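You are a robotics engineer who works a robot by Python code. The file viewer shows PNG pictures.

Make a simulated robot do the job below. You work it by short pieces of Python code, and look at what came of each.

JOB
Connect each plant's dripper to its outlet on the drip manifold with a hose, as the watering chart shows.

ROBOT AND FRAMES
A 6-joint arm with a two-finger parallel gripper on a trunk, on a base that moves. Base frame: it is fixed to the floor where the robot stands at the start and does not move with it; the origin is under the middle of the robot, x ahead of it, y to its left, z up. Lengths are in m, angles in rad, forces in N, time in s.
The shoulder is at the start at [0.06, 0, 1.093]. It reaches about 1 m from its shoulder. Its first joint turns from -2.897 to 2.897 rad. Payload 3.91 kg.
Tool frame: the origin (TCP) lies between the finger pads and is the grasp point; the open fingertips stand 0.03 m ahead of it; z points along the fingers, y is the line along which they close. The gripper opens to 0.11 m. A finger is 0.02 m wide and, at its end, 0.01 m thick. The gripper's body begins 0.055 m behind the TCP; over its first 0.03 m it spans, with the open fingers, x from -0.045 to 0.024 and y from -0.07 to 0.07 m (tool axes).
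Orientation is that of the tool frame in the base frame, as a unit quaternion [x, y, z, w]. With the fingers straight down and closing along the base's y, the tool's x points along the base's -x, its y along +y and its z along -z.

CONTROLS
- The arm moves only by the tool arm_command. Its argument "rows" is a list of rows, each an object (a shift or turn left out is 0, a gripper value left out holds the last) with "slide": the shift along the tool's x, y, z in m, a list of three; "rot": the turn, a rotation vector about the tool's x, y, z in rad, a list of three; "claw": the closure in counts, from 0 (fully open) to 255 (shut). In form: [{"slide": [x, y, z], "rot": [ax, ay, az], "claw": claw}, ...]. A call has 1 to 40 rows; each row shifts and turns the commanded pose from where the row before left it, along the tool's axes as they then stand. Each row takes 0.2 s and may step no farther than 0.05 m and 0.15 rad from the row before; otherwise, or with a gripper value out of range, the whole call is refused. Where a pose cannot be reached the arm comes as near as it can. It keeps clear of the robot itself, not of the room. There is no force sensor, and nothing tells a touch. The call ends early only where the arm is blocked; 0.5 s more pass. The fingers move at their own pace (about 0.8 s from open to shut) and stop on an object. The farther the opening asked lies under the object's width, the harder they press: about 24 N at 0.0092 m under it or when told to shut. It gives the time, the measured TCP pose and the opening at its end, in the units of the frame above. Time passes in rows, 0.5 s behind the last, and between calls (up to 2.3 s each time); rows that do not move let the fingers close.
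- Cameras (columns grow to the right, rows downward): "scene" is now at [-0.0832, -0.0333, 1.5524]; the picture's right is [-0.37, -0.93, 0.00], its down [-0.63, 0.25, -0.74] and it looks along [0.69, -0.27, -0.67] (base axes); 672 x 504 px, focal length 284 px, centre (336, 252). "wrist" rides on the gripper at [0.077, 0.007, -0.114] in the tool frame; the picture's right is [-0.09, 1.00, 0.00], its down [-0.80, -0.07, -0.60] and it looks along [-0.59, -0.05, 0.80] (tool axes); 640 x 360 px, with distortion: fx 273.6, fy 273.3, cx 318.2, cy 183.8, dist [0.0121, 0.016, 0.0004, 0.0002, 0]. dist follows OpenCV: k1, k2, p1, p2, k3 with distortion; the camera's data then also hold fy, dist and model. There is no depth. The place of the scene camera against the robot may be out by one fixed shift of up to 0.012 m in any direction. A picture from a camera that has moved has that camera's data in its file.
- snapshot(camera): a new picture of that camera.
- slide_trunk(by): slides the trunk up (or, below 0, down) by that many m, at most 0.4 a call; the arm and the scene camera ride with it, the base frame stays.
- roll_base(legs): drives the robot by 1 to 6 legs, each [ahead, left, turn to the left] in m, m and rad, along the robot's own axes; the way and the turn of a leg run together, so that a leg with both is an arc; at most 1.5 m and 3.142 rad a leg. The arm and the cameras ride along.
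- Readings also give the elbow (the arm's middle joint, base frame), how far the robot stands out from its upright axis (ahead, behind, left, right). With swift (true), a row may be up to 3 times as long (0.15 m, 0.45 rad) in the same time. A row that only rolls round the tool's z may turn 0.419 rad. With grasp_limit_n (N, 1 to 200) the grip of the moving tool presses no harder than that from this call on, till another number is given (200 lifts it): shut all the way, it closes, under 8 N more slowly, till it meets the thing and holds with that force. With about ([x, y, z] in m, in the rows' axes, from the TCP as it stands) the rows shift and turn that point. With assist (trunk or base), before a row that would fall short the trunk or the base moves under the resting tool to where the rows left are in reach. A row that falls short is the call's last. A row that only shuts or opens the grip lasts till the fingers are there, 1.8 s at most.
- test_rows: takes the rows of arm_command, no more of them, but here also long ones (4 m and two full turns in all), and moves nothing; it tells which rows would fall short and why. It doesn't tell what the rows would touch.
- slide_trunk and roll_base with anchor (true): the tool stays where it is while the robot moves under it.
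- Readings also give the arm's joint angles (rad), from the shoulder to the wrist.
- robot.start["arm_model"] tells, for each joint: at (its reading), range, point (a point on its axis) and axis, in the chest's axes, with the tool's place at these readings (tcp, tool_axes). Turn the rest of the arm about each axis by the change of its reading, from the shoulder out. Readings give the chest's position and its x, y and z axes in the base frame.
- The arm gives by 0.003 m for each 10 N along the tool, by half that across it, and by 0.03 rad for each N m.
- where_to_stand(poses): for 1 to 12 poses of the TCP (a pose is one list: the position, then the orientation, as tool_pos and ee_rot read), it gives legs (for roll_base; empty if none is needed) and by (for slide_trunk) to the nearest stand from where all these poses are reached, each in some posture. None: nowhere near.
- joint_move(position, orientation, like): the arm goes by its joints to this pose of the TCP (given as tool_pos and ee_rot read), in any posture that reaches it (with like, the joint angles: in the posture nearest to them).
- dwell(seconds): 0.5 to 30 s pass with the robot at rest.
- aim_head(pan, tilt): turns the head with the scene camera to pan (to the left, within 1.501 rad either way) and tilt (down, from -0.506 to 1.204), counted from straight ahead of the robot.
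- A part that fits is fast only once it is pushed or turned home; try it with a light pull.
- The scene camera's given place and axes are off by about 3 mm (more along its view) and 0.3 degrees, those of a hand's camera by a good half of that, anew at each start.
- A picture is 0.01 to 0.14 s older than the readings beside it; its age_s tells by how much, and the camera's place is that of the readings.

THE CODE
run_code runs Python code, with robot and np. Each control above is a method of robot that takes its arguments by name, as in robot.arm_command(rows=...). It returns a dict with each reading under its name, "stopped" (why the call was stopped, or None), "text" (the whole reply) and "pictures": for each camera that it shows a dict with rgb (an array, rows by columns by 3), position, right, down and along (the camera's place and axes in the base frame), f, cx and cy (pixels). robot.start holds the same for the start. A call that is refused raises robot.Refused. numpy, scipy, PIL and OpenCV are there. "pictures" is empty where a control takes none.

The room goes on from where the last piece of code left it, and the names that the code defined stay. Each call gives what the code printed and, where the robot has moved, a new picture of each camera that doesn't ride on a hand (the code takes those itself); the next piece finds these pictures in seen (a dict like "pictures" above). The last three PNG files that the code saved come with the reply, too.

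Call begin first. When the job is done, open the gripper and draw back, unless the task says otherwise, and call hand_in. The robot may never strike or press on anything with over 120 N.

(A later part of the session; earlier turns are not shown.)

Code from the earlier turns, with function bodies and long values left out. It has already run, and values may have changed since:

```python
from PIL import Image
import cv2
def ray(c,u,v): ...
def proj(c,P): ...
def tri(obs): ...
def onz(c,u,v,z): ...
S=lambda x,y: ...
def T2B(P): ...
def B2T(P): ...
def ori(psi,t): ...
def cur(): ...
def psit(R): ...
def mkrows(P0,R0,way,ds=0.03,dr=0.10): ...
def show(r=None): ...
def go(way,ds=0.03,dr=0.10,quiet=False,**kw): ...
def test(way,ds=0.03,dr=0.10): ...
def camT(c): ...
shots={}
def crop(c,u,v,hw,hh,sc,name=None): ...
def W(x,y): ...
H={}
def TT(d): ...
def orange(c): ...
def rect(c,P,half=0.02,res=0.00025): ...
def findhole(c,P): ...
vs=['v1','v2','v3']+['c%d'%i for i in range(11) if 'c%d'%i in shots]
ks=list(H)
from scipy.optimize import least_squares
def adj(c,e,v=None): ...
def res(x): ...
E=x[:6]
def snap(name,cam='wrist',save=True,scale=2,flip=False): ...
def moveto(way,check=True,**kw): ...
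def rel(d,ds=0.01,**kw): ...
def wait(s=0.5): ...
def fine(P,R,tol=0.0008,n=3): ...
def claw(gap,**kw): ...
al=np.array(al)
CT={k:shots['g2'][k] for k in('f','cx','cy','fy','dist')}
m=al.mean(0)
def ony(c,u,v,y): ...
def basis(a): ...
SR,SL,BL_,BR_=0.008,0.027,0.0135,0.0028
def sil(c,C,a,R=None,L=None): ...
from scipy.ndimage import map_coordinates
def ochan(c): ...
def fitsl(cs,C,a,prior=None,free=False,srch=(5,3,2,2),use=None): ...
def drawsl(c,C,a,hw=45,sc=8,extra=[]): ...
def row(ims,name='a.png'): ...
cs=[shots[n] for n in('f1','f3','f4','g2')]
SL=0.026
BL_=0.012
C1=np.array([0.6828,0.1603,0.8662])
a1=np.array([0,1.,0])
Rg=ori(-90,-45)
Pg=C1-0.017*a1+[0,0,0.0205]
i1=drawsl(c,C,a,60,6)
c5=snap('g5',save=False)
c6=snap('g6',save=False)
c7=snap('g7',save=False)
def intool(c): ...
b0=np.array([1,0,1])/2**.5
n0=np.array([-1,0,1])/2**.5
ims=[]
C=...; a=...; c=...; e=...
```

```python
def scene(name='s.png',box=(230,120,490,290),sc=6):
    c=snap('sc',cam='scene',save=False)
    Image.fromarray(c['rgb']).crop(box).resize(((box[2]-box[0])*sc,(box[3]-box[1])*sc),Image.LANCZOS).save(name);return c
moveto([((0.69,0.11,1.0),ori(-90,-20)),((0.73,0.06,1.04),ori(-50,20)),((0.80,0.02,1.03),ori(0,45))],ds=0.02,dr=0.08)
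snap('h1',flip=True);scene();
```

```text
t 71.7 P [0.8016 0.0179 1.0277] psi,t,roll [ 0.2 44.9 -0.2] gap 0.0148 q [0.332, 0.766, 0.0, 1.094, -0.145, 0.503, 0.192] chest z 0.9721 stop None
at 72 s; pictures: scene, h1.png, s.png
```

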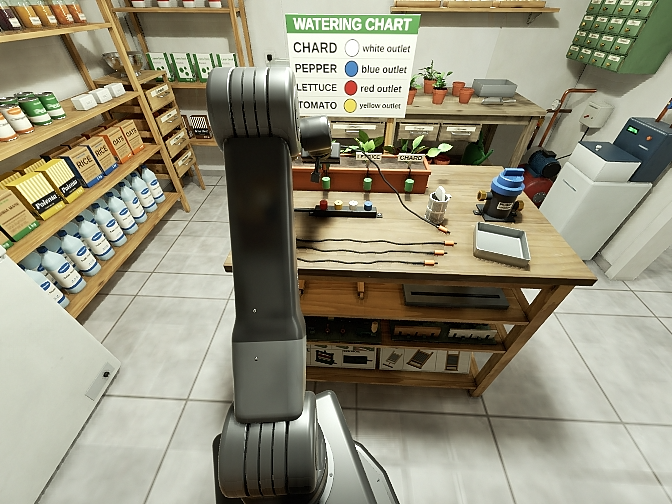

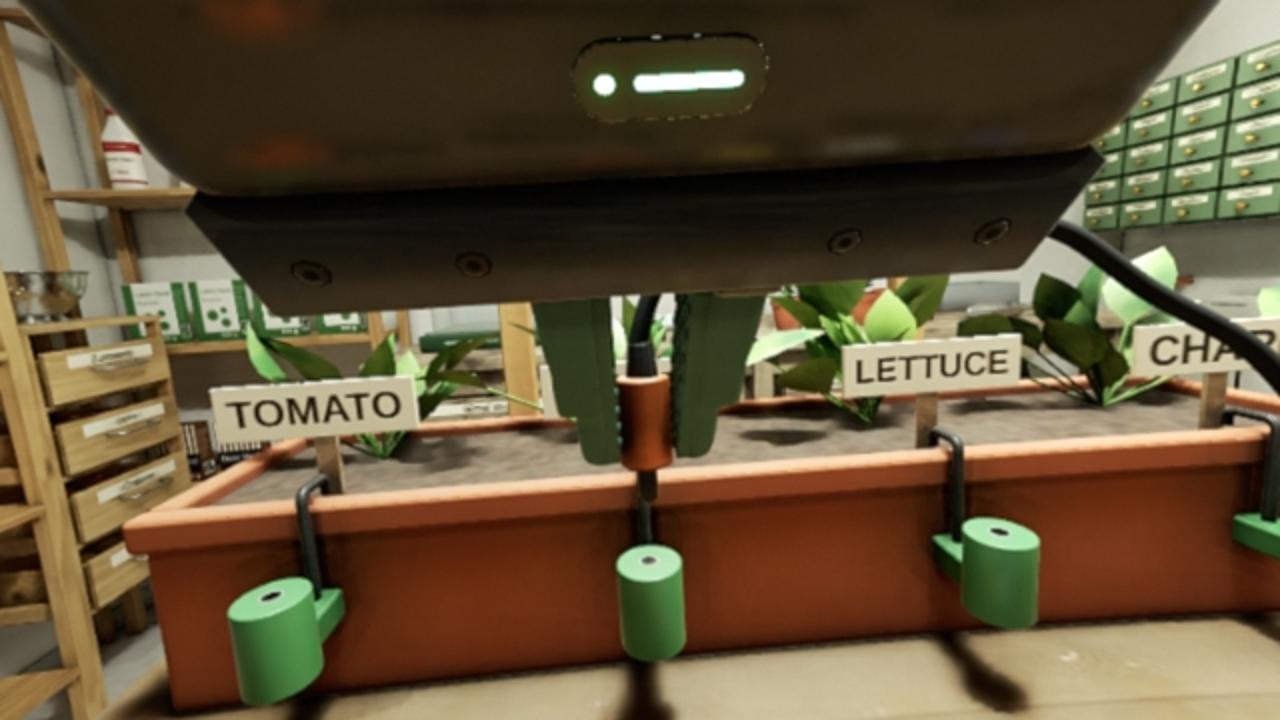

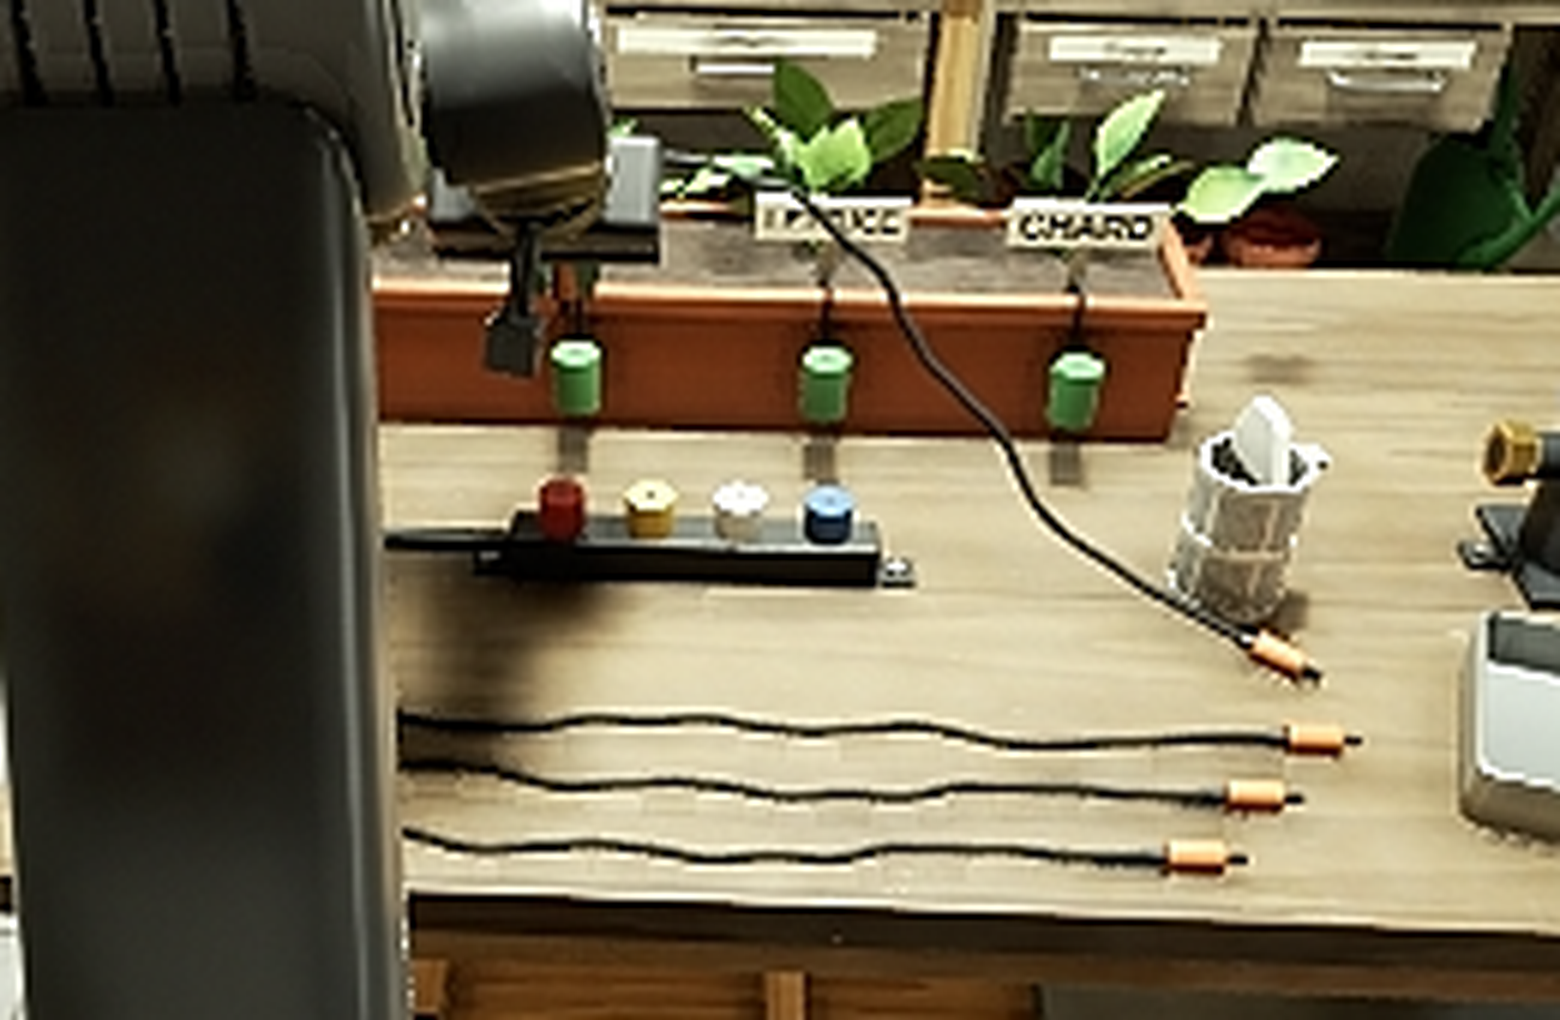

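```python
sc=shots['sc']
SS=lambda x,y,box=(230,120,490,290),s=6:(box[0]+(x+.5)/s-.5,box[1]+(y+.5)/s-.5)
print('free sleeve',onz(sc,*SS(1278,655),0.866),'filter base centre',onz(sc,*SS(1228,590),0.858),'hose',onz(sc,*SS(1180,597),0.866))
def barb(c,uv0,show=False):
    # dark capsule in a bright ground: returns the pixel of the tip ball's centre
    g=c['rgb'].astype(float).mean(2);u0,v0=uv0
    U,V=np.meshgrid(np.arange(int(u0)-9,int(u0)+10),np.arange(int(v0)-9,int(v0)+7))
    I=g[V,U]
    def md(x):
        u,v,r,k,bg,fg,s=x
        du,dv=U-u,V-v;al=(du*k+dv)/np.hypot(1,k);pe=(du-dv*k)/np.hypot(1,k)
        d=np.where(al>0,np.abs(pe),np.hypot(du,dv))-r
        return fg+(bg-fg)/(1+np.exp(-d/s))
    so=least_squares(lambda x:np.append((md(x)-I).ravel(),(x[3]-0.06)*300),[u0,v0,4.5,0.06,I.max(),I.min(),0.6],loss='soft_l1',f_scale=10)
    return so.x
def onn(uv,n):
    o,d=ray(CT,*uv);return o+d*(n-o@n0)/(d@n0)
q0=proj(CT,0.040*b0+0.022*n0);print(q0)
for c in(c5,c6,c7):
    x=barb(c,q0);Pt=onn(x[:2],0.0215);print(x[:4],Pt@b0,Pt[1])
TIP=Pt+b0*BR_;print(TIP)
Ri=ori(0,45)
Pi=H['pepper']-Ri@TIP
print(Pi)
moveto([(Pi+[0,0,0.03],Ri),(Pi+[0,0,0.008],Ri)],ds=0.012)
def look(name,k,hw=50,sc=8):
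    c=snap(name,save=False)
    u,v=proj(CT,TIP);u0,v0=int(u-hw),int(v-hw*0.8)
    im=np.array(Image.fromarray(c['rgb']).crop((u0,v0,u0+2*hw,v0+2*hw)).resize((2*hw*sc,2*hw*sc),Image.BICUBIC))
    f=lambda q:(int(round((q[0]-u0+.5)*sc-.5)),int(round((q[1]-v0+.5)*sc-.5)))
    for th in np.linspace(0,2*np.pi,24,endpoint=False): cv2.circle(im,f(proj(c,H[k]+0.013*np.array([np.cos(th),np.sin(th),0]))),1,(0,0,255),-1)
    cv2.circle(im,f(proj(c,H[k])),2,(255,0,255),-1)
    cv2.circle(im,f(proj(CT,TIP-b0*BR_)),int(BR_*273.6/0.166*sc),(255,255,0),1)
    return Image.fromarray(im).rotate(180)
im=look('i1','pepper');im.save('a.png');scene();
```

```text
free sleeve [ 0.6861 -0.3733  0.866 ] filter base centre [ 0.7566 -0.3626  0.858 ] hose [ 0.737  -0.3302  0.866 ]
[313.6582 114.5675]
[312.7508 115.325    4.8903   0.0562] 0.03935274547455953 -0.0005557909901562508
[314.9144 113.4078   4.8639   0.0741] 0.04046370970562997 0.0008348380547754343
[314.9248 113.2223   4.7572   0.0724] 0.040581814216499715 0.0008483162115568658
[0.0155 0.0008 0.0459]
[0.8531 0.0183 0.9786]
t 74.4 P [0.8516 0.0205 0.9877] psi,t,roll [ 0.2 44.9 -0.2] gap 0.0148 q [0.337, 0.918, 0.0, 0.929, -0.136, 0.517, 0.18] chest z 0.9721 stop None
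at 75 s; pictures: scene, a.png, s.png
```

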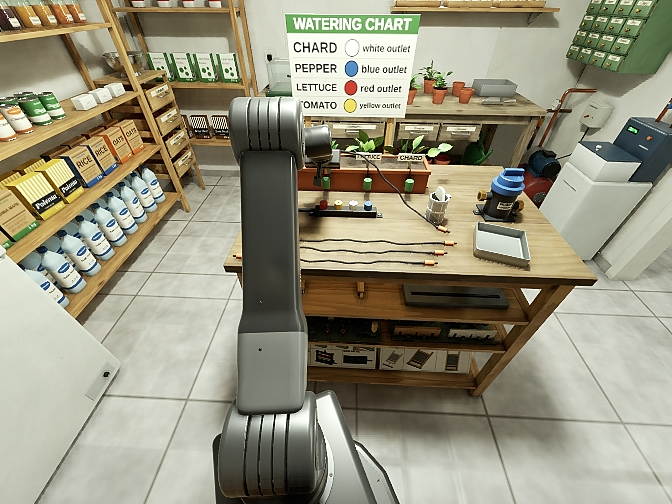

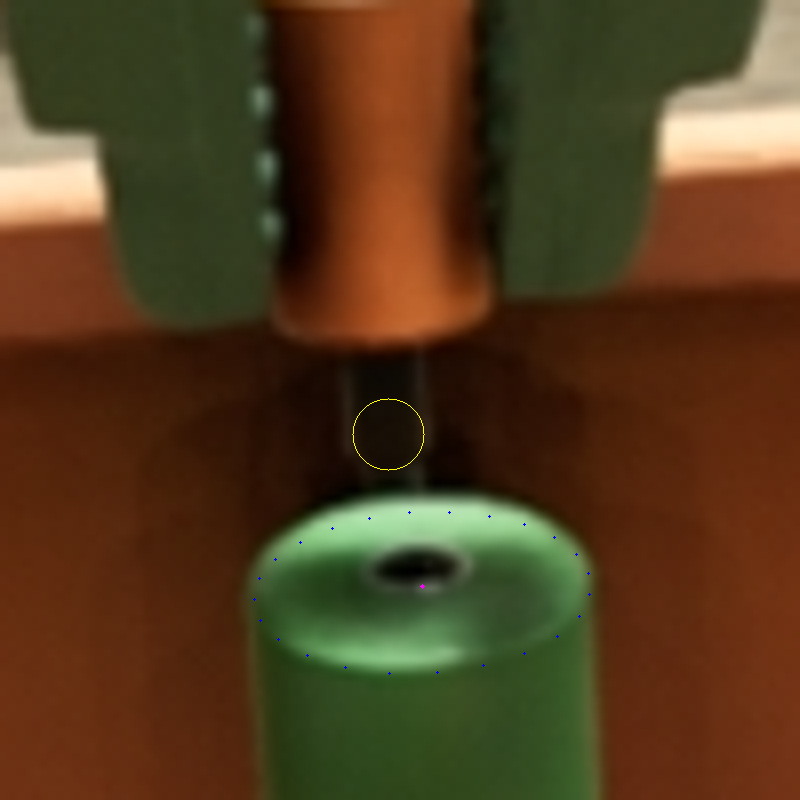

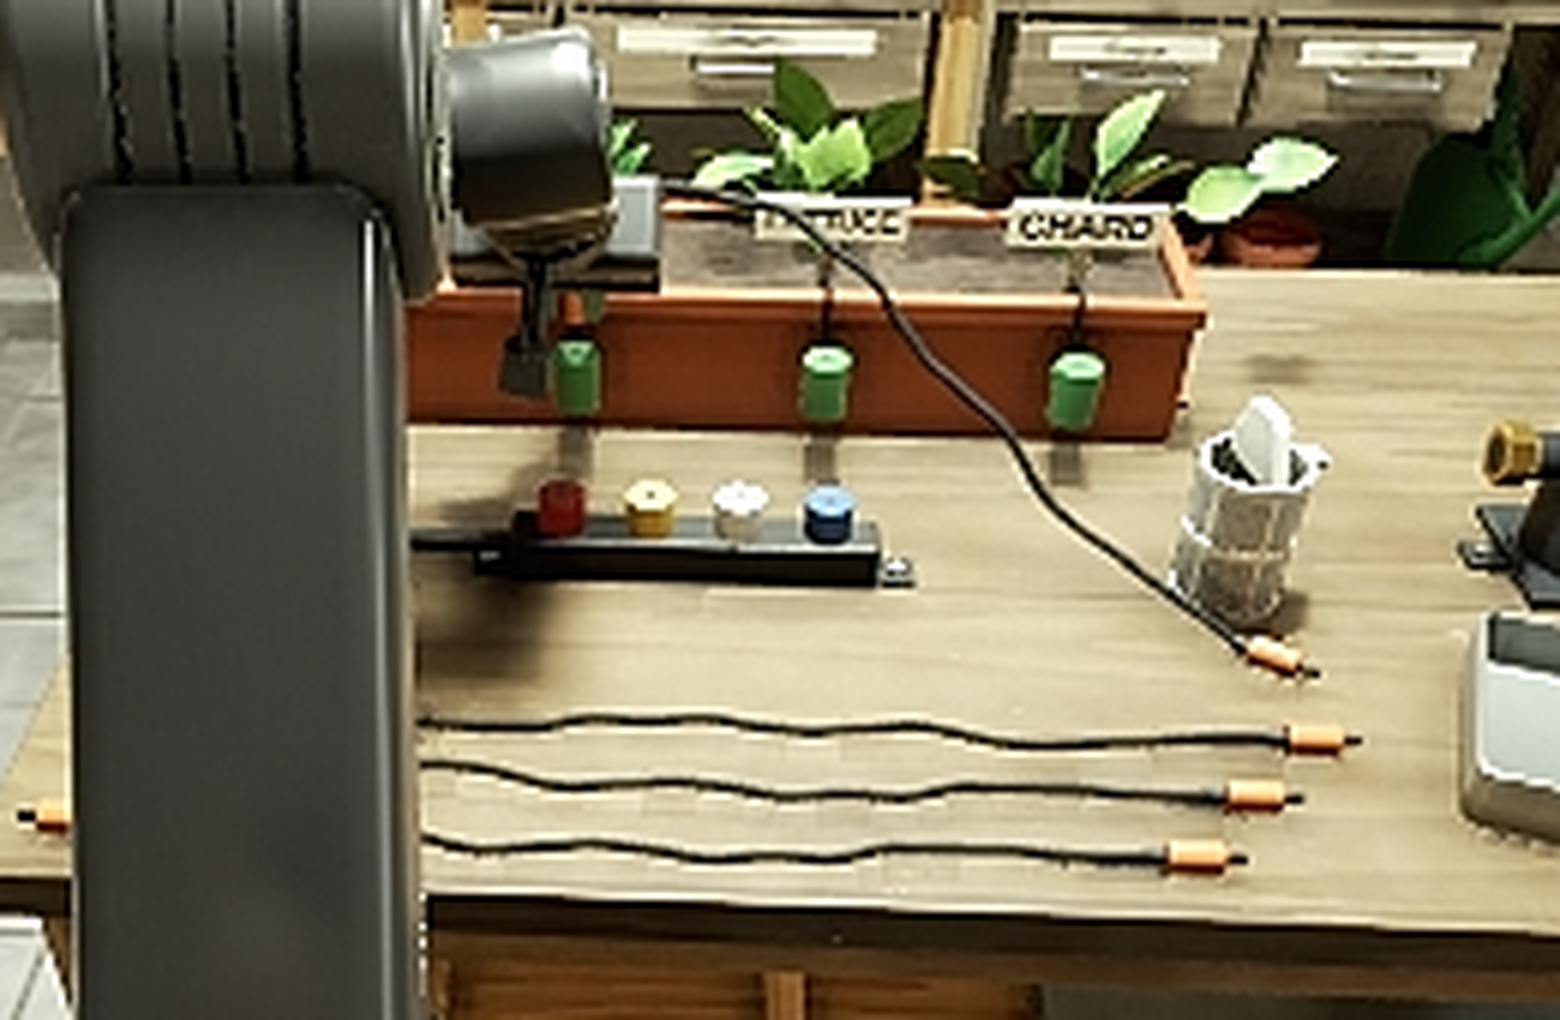

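```python
USED=set()
def Rc(c): return np.stack([c['right'],c['down'],c['along']],1)
def refine(c,skip=(),verbose=True):
    ob={}
    for k in ks:
        if k in USED or k in skip: continue
        if (H[k]-c['position'])@c['along']<0.04: continue
        u,v=proj(c,H[k])
        if not(8<u<632 and 8<v<195): continue
        uv,sc,im=findhole2(c,H[k])
        if sc>25: ob[k]=uv
    def rs(v):
        cc=adj(c,np.zeros(6),v)
        return np.concatenate([(proj(cc,H[k])-uv)/0.35 for k,uv in ob.items()]+[v[:3]/0.0008,v[3:]/0.002])
    so=least_squares(rs,np.zeros(6),x_scale=1e-3,loss='soft_l1')
    if verbose: print('holes',list(ob),'res',(so.fun[:2*len(ob)]*.35).round(1),'shift mm',(so.x[:3]*1000).round(1))
    return adj(c,np.zeros(6),so.x)
def findhole2(c,P):
    # dark spot within 4 px of the predicted pixel
    g=c['rgb'].astype(np.float32).max(2);q=proj(c,P)
    th=np.linspace(0,2*np.pi,16,endpoint=False);cir=np.stack([np.cos(th),np.sin(th),0*th],1)
    inn=np.concatenate([proj(c,P+r*cir)-q for r in(0.0008,0.0018,0.0026)]);out=np.concatenate([proj(c,P+r*cir)-q for r in(0.0048,0.006)])
    s=np.arange(-4,4.01,0.2);DU,DV=np.meshgrid(s,s)
    def m(o): return np.mean([map_coordinates(g,[q[1]+DV+d[1],q[0]+DU+d[0]],order=1) for d in o],0)
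    f=m(out)-m(inn);i,j=np.unravel_index(f.argmax(),f.shape)
    return q+[s[j],s[i]],(f.max() if 0<i<len(s)-1 and 0<j<len(s)-1 else 0),None
def tipw(c,T=None):
    T=TIP if T is None else T
    return c['position']+Rc(c)@np.linalg.solve(Rc(CT),T-CT['position'])
def err(name,k,skip=()):
    c=refine(shots[name],skip);d=tipw(c)-H[k];print('tip-hole mm',(d*1000).round(1));return d
d=err('i1','pepper')
rel(-d+[0,0,0.003]);im=look('i2','pepper');d=err('i2','pepper');im.save('a.png')
```

```text
holes ['lettuce', 'pepper', 'tomato'] res [-0.  -0.1 -0.1 -0.   0.1  0.1] shift mm [-1.8 -0.5 -0.8]
tip-hole mm [-2.6  1.5  9.3]
t 78.6 P [0.8557 0.018  0.9825] psi,t,roll [ 0.1 44.9  0.4] gap 0.0148 q [0.344, 0.934, 0.0, 0.915, -0.113, 0.515, 0.164] chest z 0.9721 stop None
holes ['lettuce', 'pepper', 'tomato'] res [ 0.  -0.1 -0.   0.5  0.  -0.3] shift mm [-0.8  0.6  0.1]
tip-hole mm [ 0.8 -0.3  2.8]
at 79 s; pictures: scene, a.png
```

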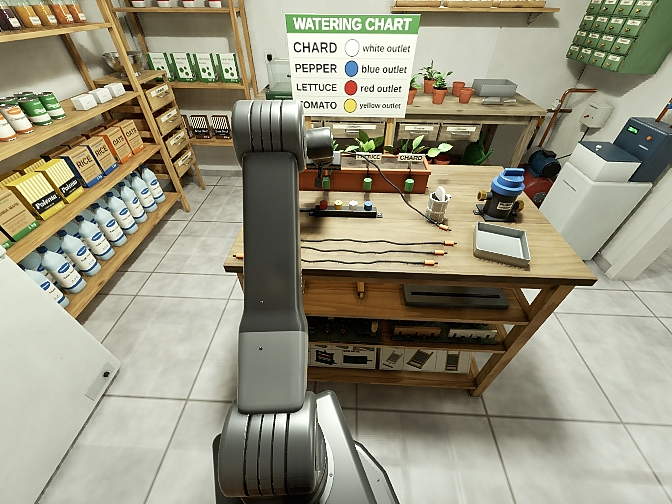

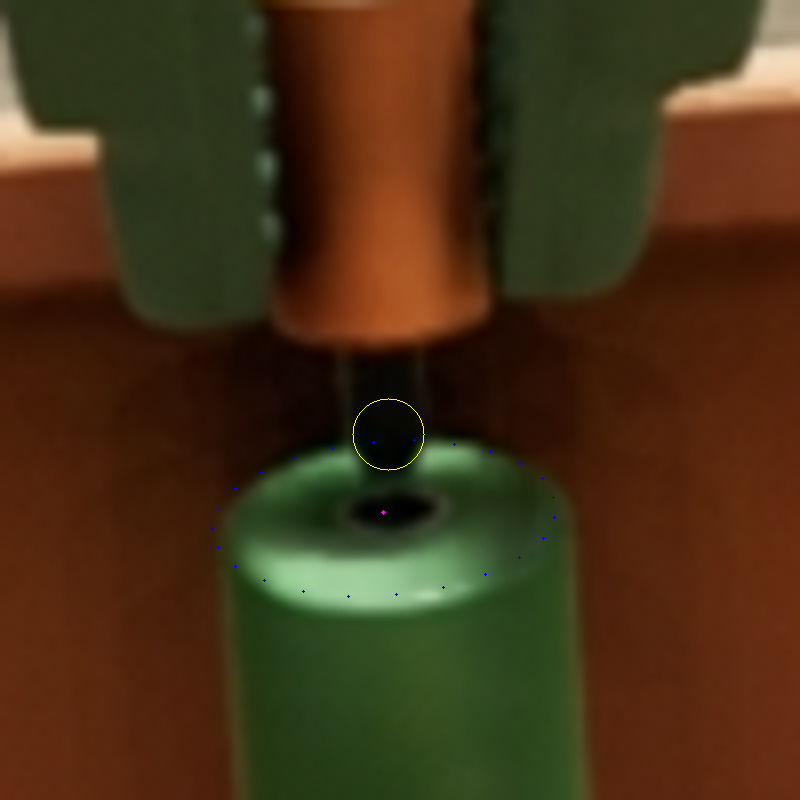

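```python
rel([-0.0005,0,-0.006],ds=0.002);i1=look('i3','pepper',45,7);err('i3','pepper',['pepper'])
rel([0,0,-0.005],ds=0.002);i2=look('i4','pepper',45,7);err('i4','pepper',['pepper'])
row([i1,i2])
```

```text
t 80.2 P [0.8543 0.0184 0.9756] psi,t,roll [-0.  44.7  0.2] gap 0.0148 q [0.342, 0.941, 0.0, 0.916, -0.12, 0.504, 0.169] chest z 0.9721 stop None
holes ['lettuce', 'tomato'] res [ 0.1 -0.   0.  -0. ] shift mm [ 0.2  0.7 -0.5]
tip-hole mm [ 1.6 -0.3 -2.9]
t 81.0 P [0.8548 0.0187 0.972 ] psi,t,roll [-0.1 45.2  0.1] gap 0.0148 q [0.34, 0.942, 0.0, 0.934, -0.141, 0.478, 0.188] chest z 0.9721 stop None
holes ['lettuce', 'tomato'] res [ 0.   0.1 -0.  -0.1] shift mm [ 0.6  0.2 -0.1]
tip-hole mm [ 1.7 -0.3 -6.7]
at 81 s; pictures: scene, a.png
```

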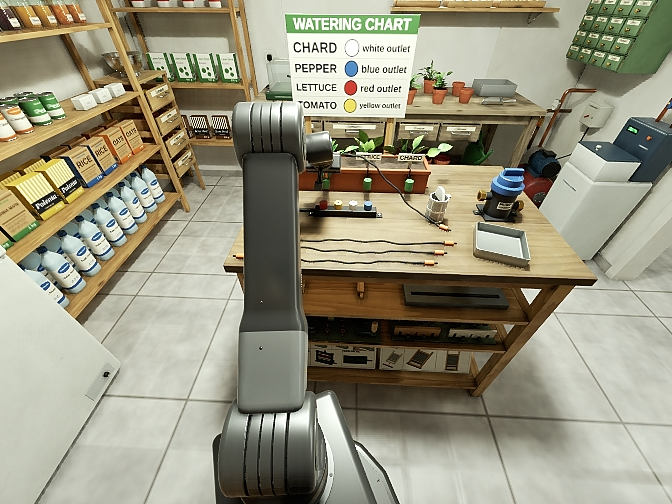

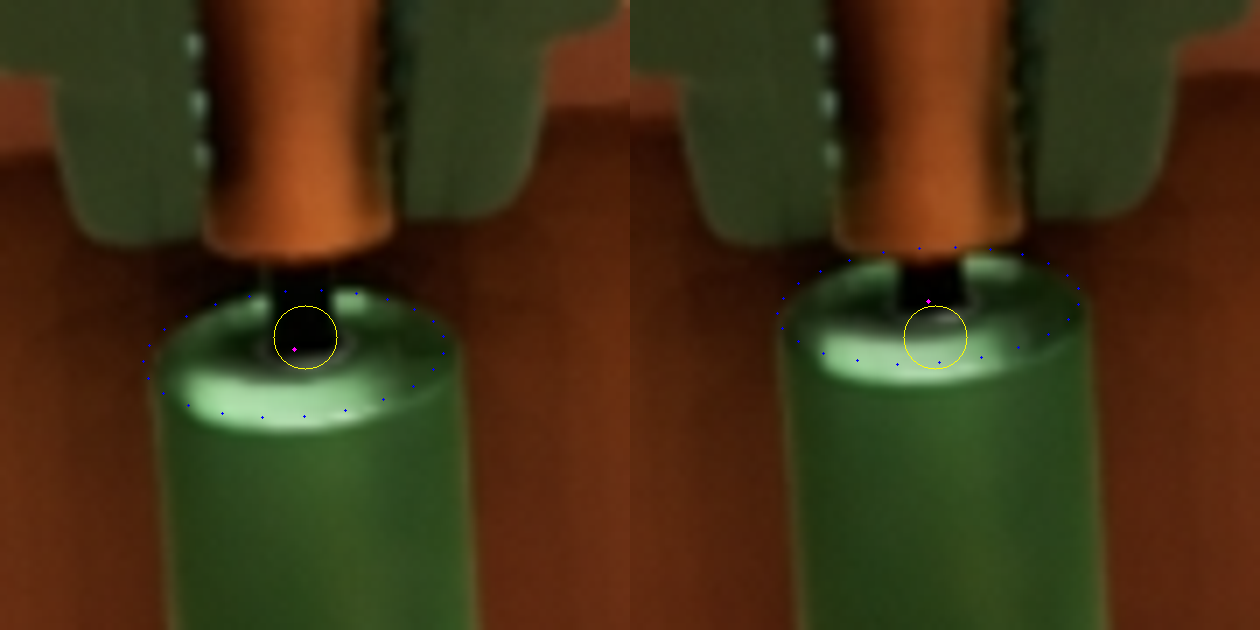

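```python
ims=[]
for j in range(3):
    rel([-0.0003,0,-0.003],ds=0.0015);ims.append(look('i5','pepper',45,7));err('i5','pepper',['pepper'])
row(ims)
```

```text
t 81.7 P [0.8553 0.0182 0.97  ] psi,t,roll [-0.  45.6 -0. ] gap 0.0148 q [0.34, 0.942, 0.0, 0.942, -0.145, 0.464, 0.194] chest z 0.9721 stop None
holes ['lettuce', 'tomato'] res [-0.   0.  -0.  -0.1] shift mm [-0.5 -0.3 -0.2]
tip-hole mm [ 1.8 -0.4 -7.5]
t 82.6 P [0.8544 0.0178 0.97  ] psi,t,roll [-0.1 45.9  0.1] gap 0.0148 q [0.342, 0.942, 0.0, 0.946, -0.145, 0.454, 0.194] chest z 0.9721 stop None
holes ['lettuce', 'tomato'] res [-0.   0.1 -0.1 -0.1] shift mm [ 0.1 -0.8 -0.5]
tip-hole mm [ 1.8 -0.2 -8.7]
t 83.5 P [0.8554 0.019  0.9674] psi,t,roll [ 0.1 45.8 -0. ] gap 0.0148 q [0.34, 0.948, 0.0, 0.946, -0.147, 0.456, 0.195] chest z 0.972 stop None
holes ['lettuce', 'tomato'] res [ 0.  0.  0. -0.] shift mm [-0.3  0.7  0.2]
tip-hole mm [  1.7   0.  -12.2]
at 84 s; pictures: scene, a.png
```

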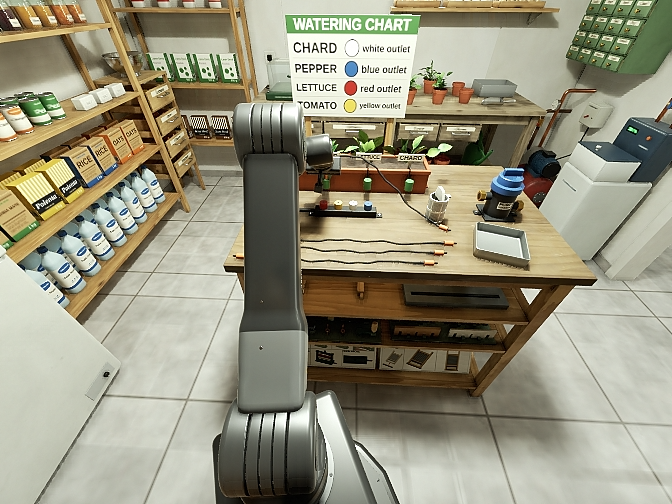

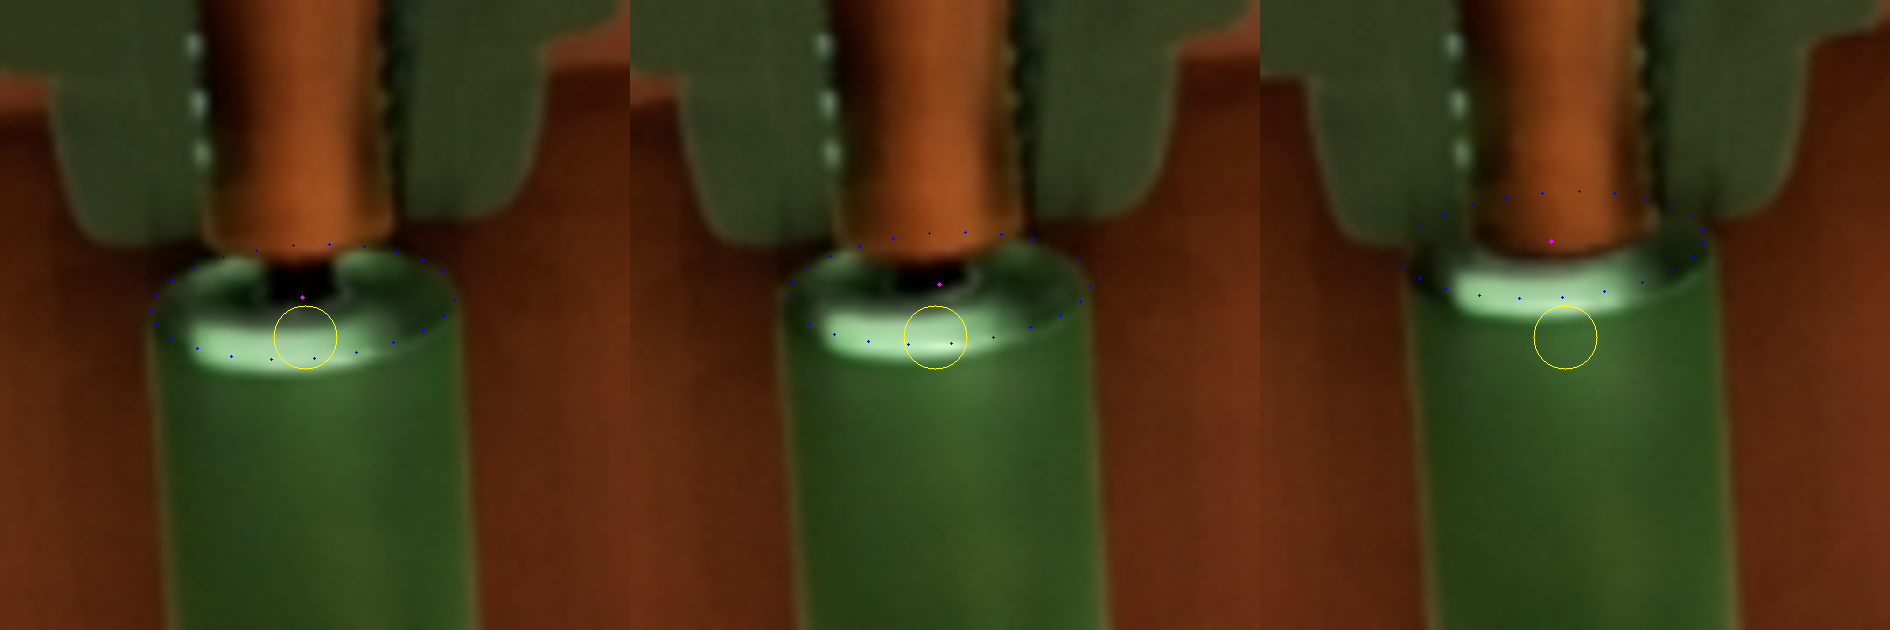

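```python
ims=[]
for dz in(-0.002,0.006,0.003):
    rel([0,0,dz],ds=0.002);ims.append(look('i5','pepper',45,7));err('i5','pepper',['pepper'])
row(ims)
```

```text
t 84.7 P [0.8551 0.018  0.9649] psi,t,roll [ 0.1 46.   0. ] gap 0.0148 q [0.34, 0.948, 0.0, 0.951, -0.15, 0.445, 0.199] chest z 0.9721 stop None
holes ['lettuce', 'tomato'] res [-0.   0.1  0.1 -0. ] shift mm [-0.7  0.9  0.8]
tip-hole mm [  1.5  -0.2 -13. ]
t 85.5 P [0.8555 0.0181 0.9649] psi,t,roll [-0.1 45.2  0.1] gap 0.0148 q [0.34, 0.948, 0.0, 0.942, -0.147, 0.466, 0.195] chest z 0.9719 stop None
holes ['lettuce', 'tomato'] res [-0.   0.1 -0.  -0. ] shift mm [-0.  -0.7  0.1]
tip-hole mm [  1.9  -0.3 -13.3]
t 86.0 P [0.8547 0.019  0.9656] psi,t,roll [-0.1 45.   0. ] gap 0.0148 q [0.34, 0.948, 0.0, 0.939, -0.14, 0.473, 0.19] chest z 0.9715 stop None
holes ['lettuce', 'tomato'] res [-0.   0.  -0.  -0.1] shift mm [-1.2 -0.4 -0.8]
tip-hole mm [  1.4  -0.3 -13.3]
at 86 s; pictures: scene, a.png
```

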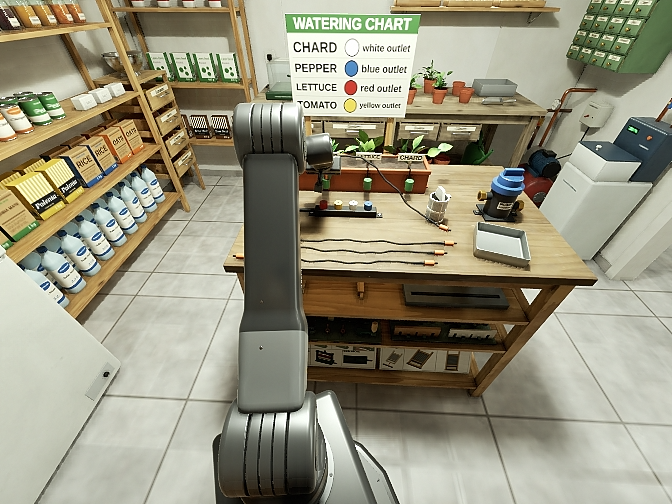

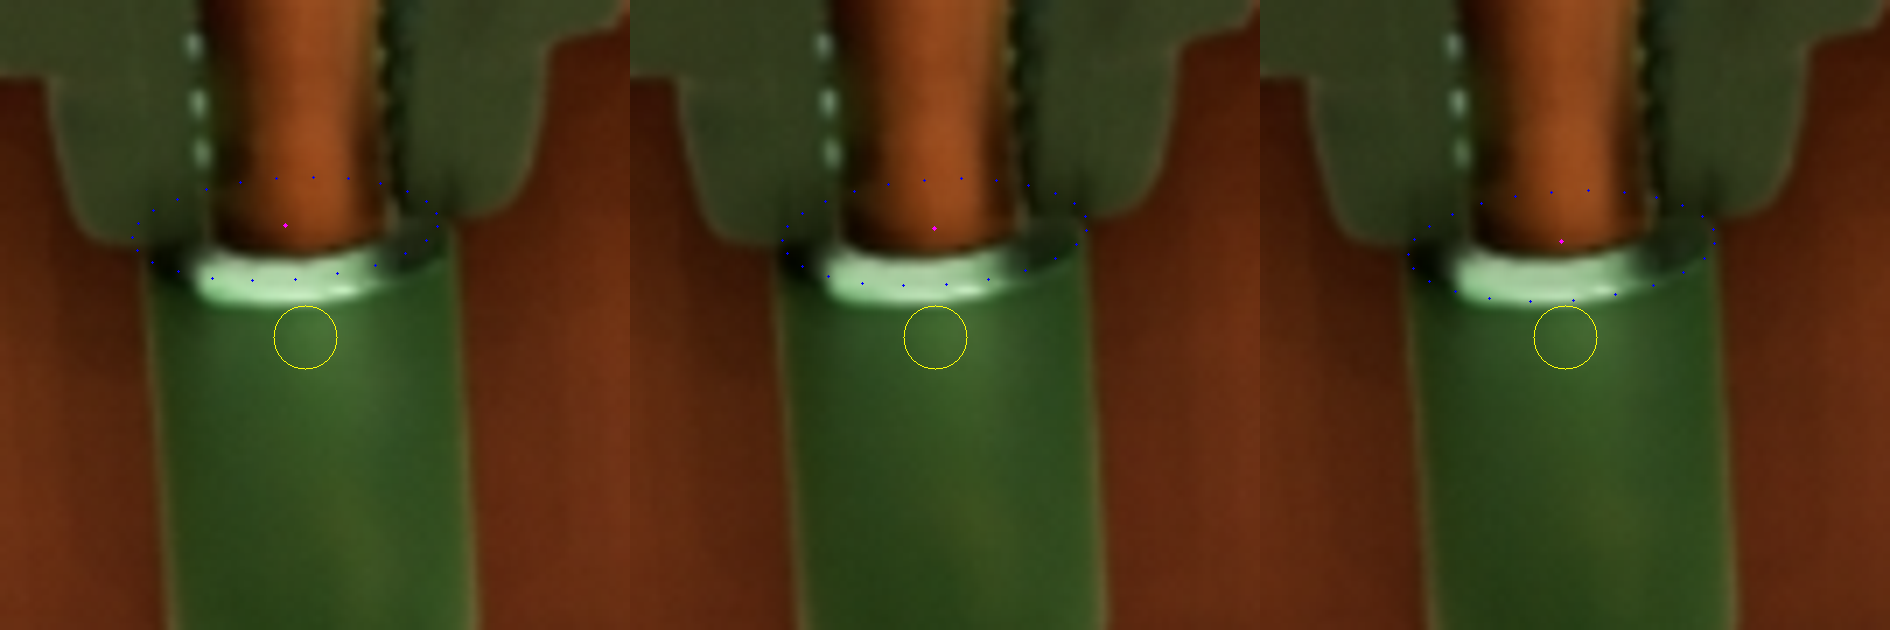

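```python
ims=[]
rel([0,0,-0.0115],ds=0.002);ims.append(look('i5','pepper',45,7));err('i5','pepper',['pepper'])
rel([0,0,0.007],ds=0.003)
claw(0.04);ims.append(look('i6','pepper',45,7))
rel([-0.04,0,0.025],ds=0.015);ims.append(look('i7','pepper',45,7))
row(ims);USED.add('pepper')
moveto([((0.70,-0.05,1.08),ori(0,30))]);snap('w',flip=True);scene();
```

```text
t 87.5 P [0.8542 0.0194 0.9652] psi,t,roll [-0.1 46.  -0. ] gap 0.0148 q [0.34, 0.949, 0.0, 0.949, -0.152, 0.445, 0.201] chest z 0.9713 stop None
holes ['lettuce', 'tomato'] res [ 0.   0.1  0.  -0.1] shift mm [0.2 0.9 0.6]
tip-hole mm [  1.6  -0.3 -13.4]
t 88.3 P [0.8545 0.0194 0.9654] psi,t,roll [-0.  45.5  0.1] gap 0.0148 q [0.34, 0.948, 0.0, 0.946, -0.148, 0.457, 0.195] chest z 0.9715 stop None
t 89.1 P [0.8522 0.0196 0.9647] psi,t,roll [-0.2 45.2 -0.1] gap 0.0397 q [0.34, 0.946, 0.0, 0.948, -0.145, 0.464, 0.194] chest z 0.9716 stop None
t 90.4 P [0.8132 0.0172 0.9881] psi,t,roll [-0.1 45.   0. ] gap 0.0397 q [0.335, 0.833, 0.0, 1.094, -0.161, 0.435, 0.213] chest z 0.9716 stop None
t 92.1 P [ 0.7027 -0.049   1.0822] psi,t,roll [-0.  29.9  0.3] gap 0.0397 q [0.445, 0.583, 0.0, 1.121, 0.014, 0.915, -0.021] chest z 0.9721 stop None
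at 92 s; pictures: scene, a.png, w.png, s.png
```

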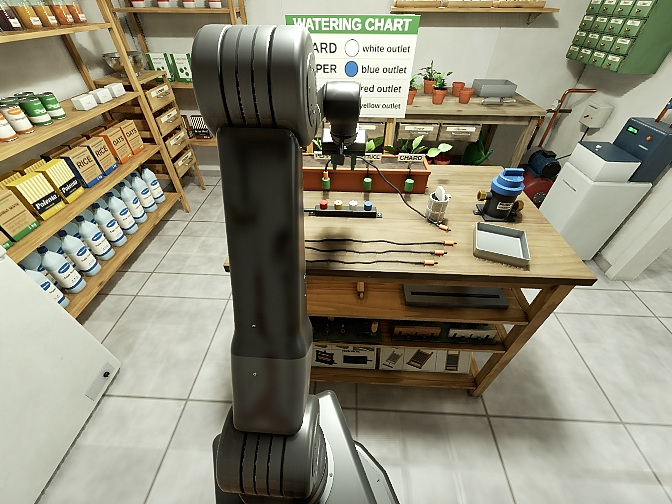

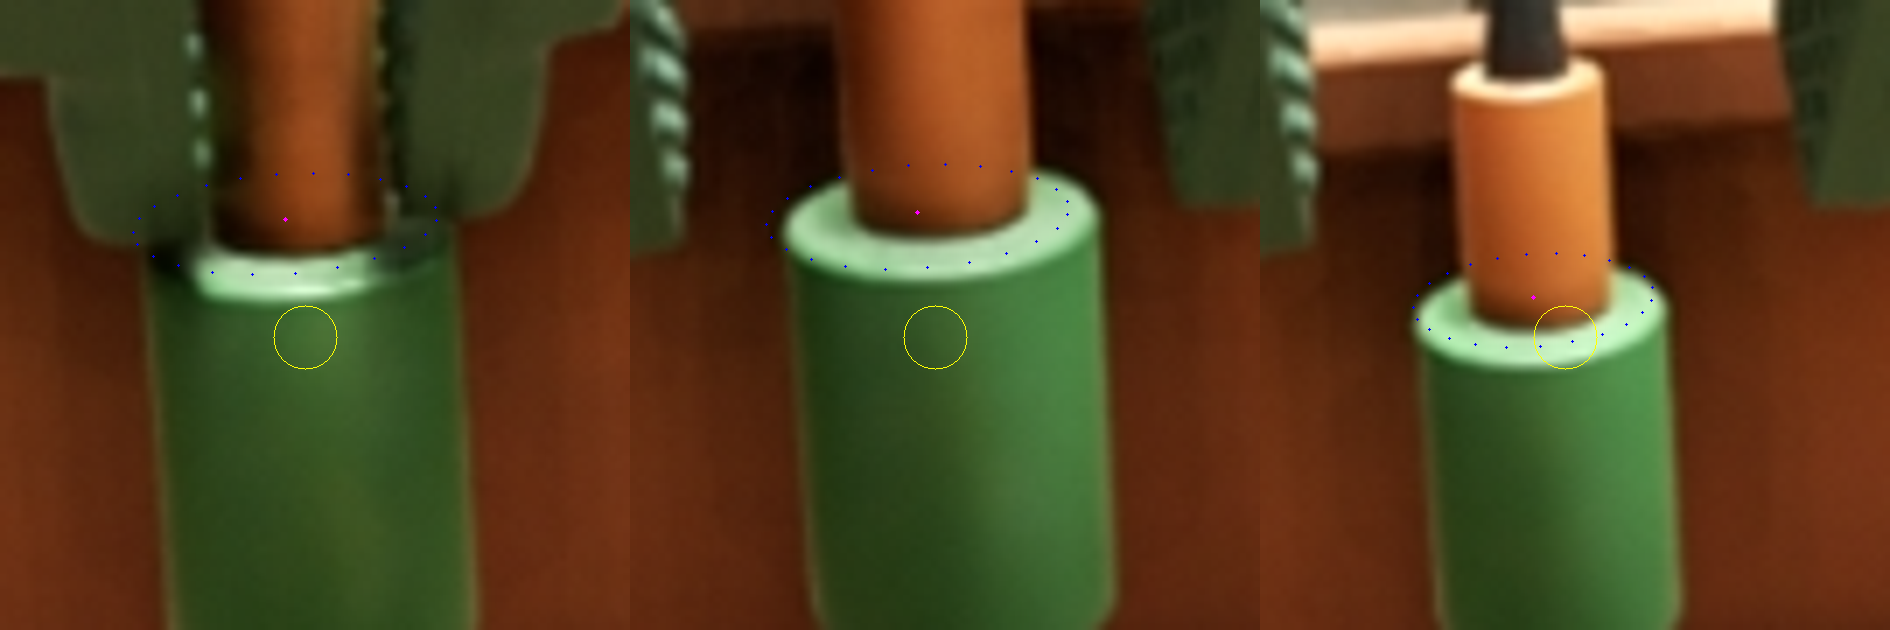

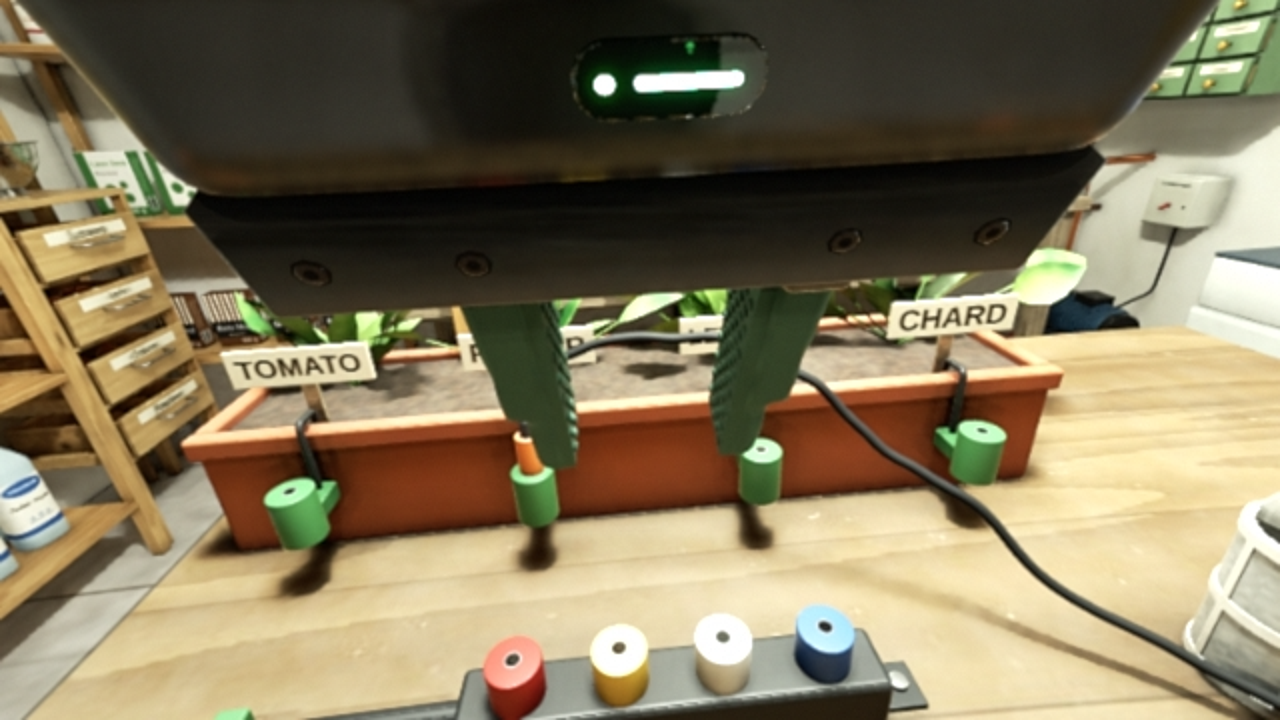

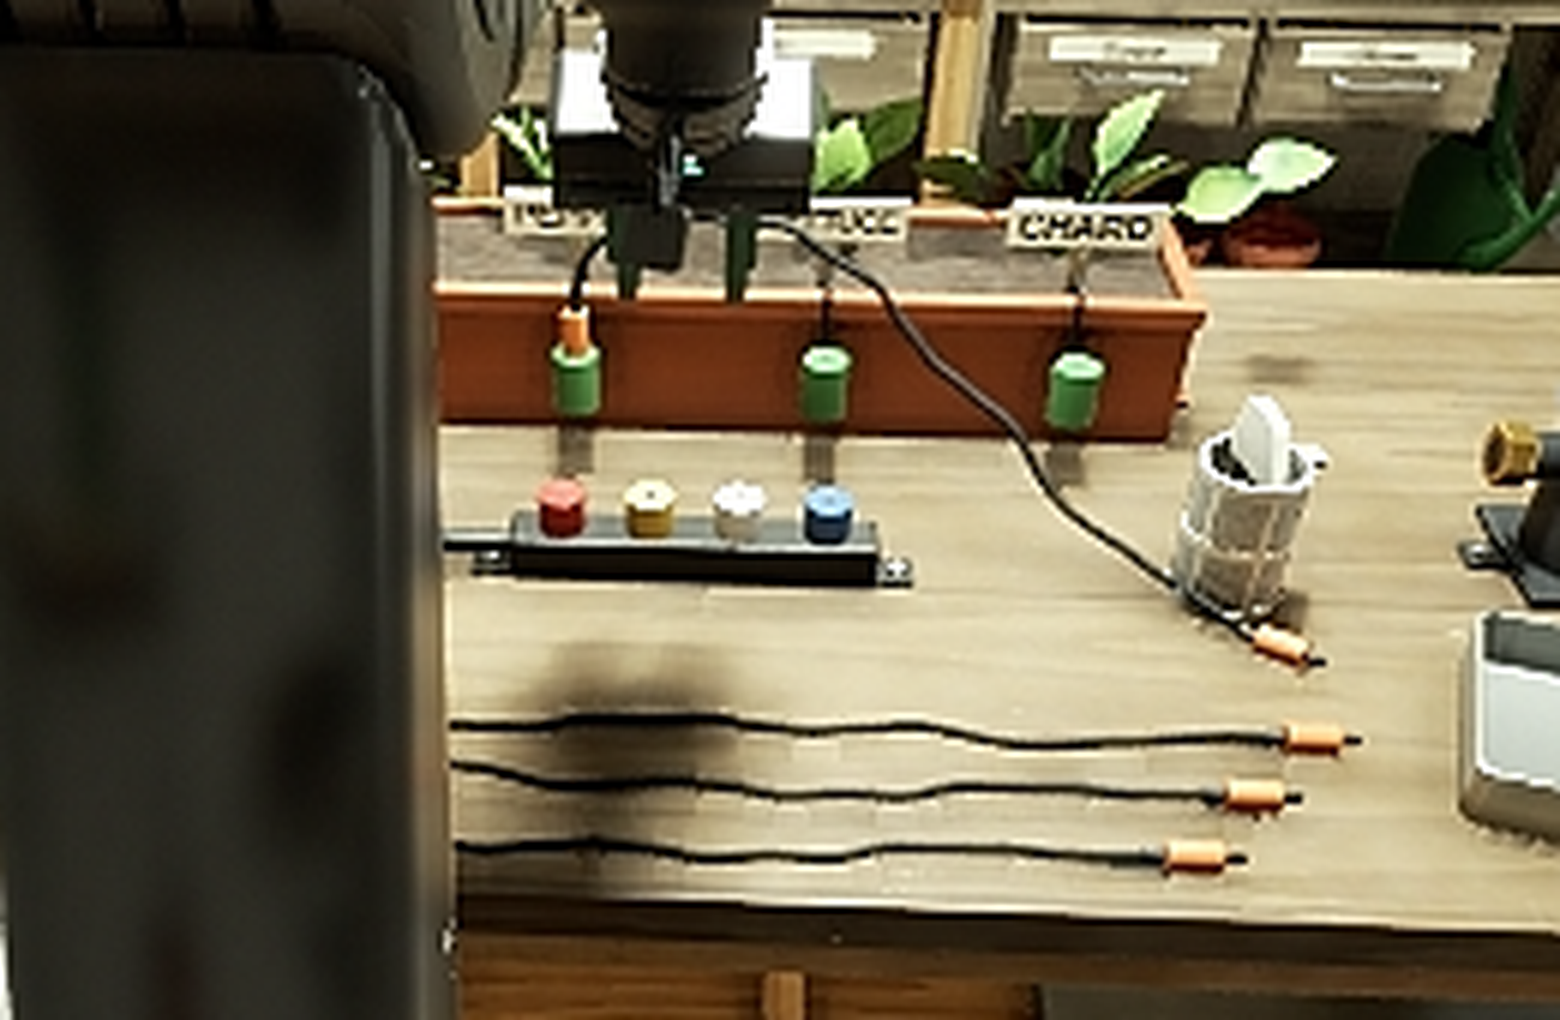

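```python
snap('k0',save=False)
moveto([((0.66,-0.20,1.10),ori(30,0)),((0.68,-0.28,1.08),ori(90,-30))]);snap('k1')
moveto([((0.68,-0.26,1.08),ori(0,0))]);snap('k2',flip=True)
moveto([((0.70,-0.25,1.08),ori(90,10))]);snap('k3');
```

```text
t 96.5 P [ 0.6787 -0.2812  1.079 ] psi,t,roll [ 90.2 -30.1   0.2] gap 0.0397 q [0.656, 0.859, 0.0, 0.754, -0.517, 1.422, -1.749] chest z 0.9712 stop None
t 100.3 P [ 0.6807 -0.2586  1.0789] psi,t,roll [-0.2 -0.2 -0.3] gap 0.0397 q [0.757, 0.944, 0.0, 0.429, -0.005, 1.766, -0.326] chest z 0.9712 stop None
t 103.8 P [ 0.6989 -0.2498  1.0812] psi,t,roll [90.3 10.2 -0.3] gap 0.0397 q [0.789, 1.051, 0.0, 0.195, 0.178, 1.946, -1.874] chest z 0.9712 stop None
at 104 s; pictures: scene, k1.png, k2.png, k3.png
```

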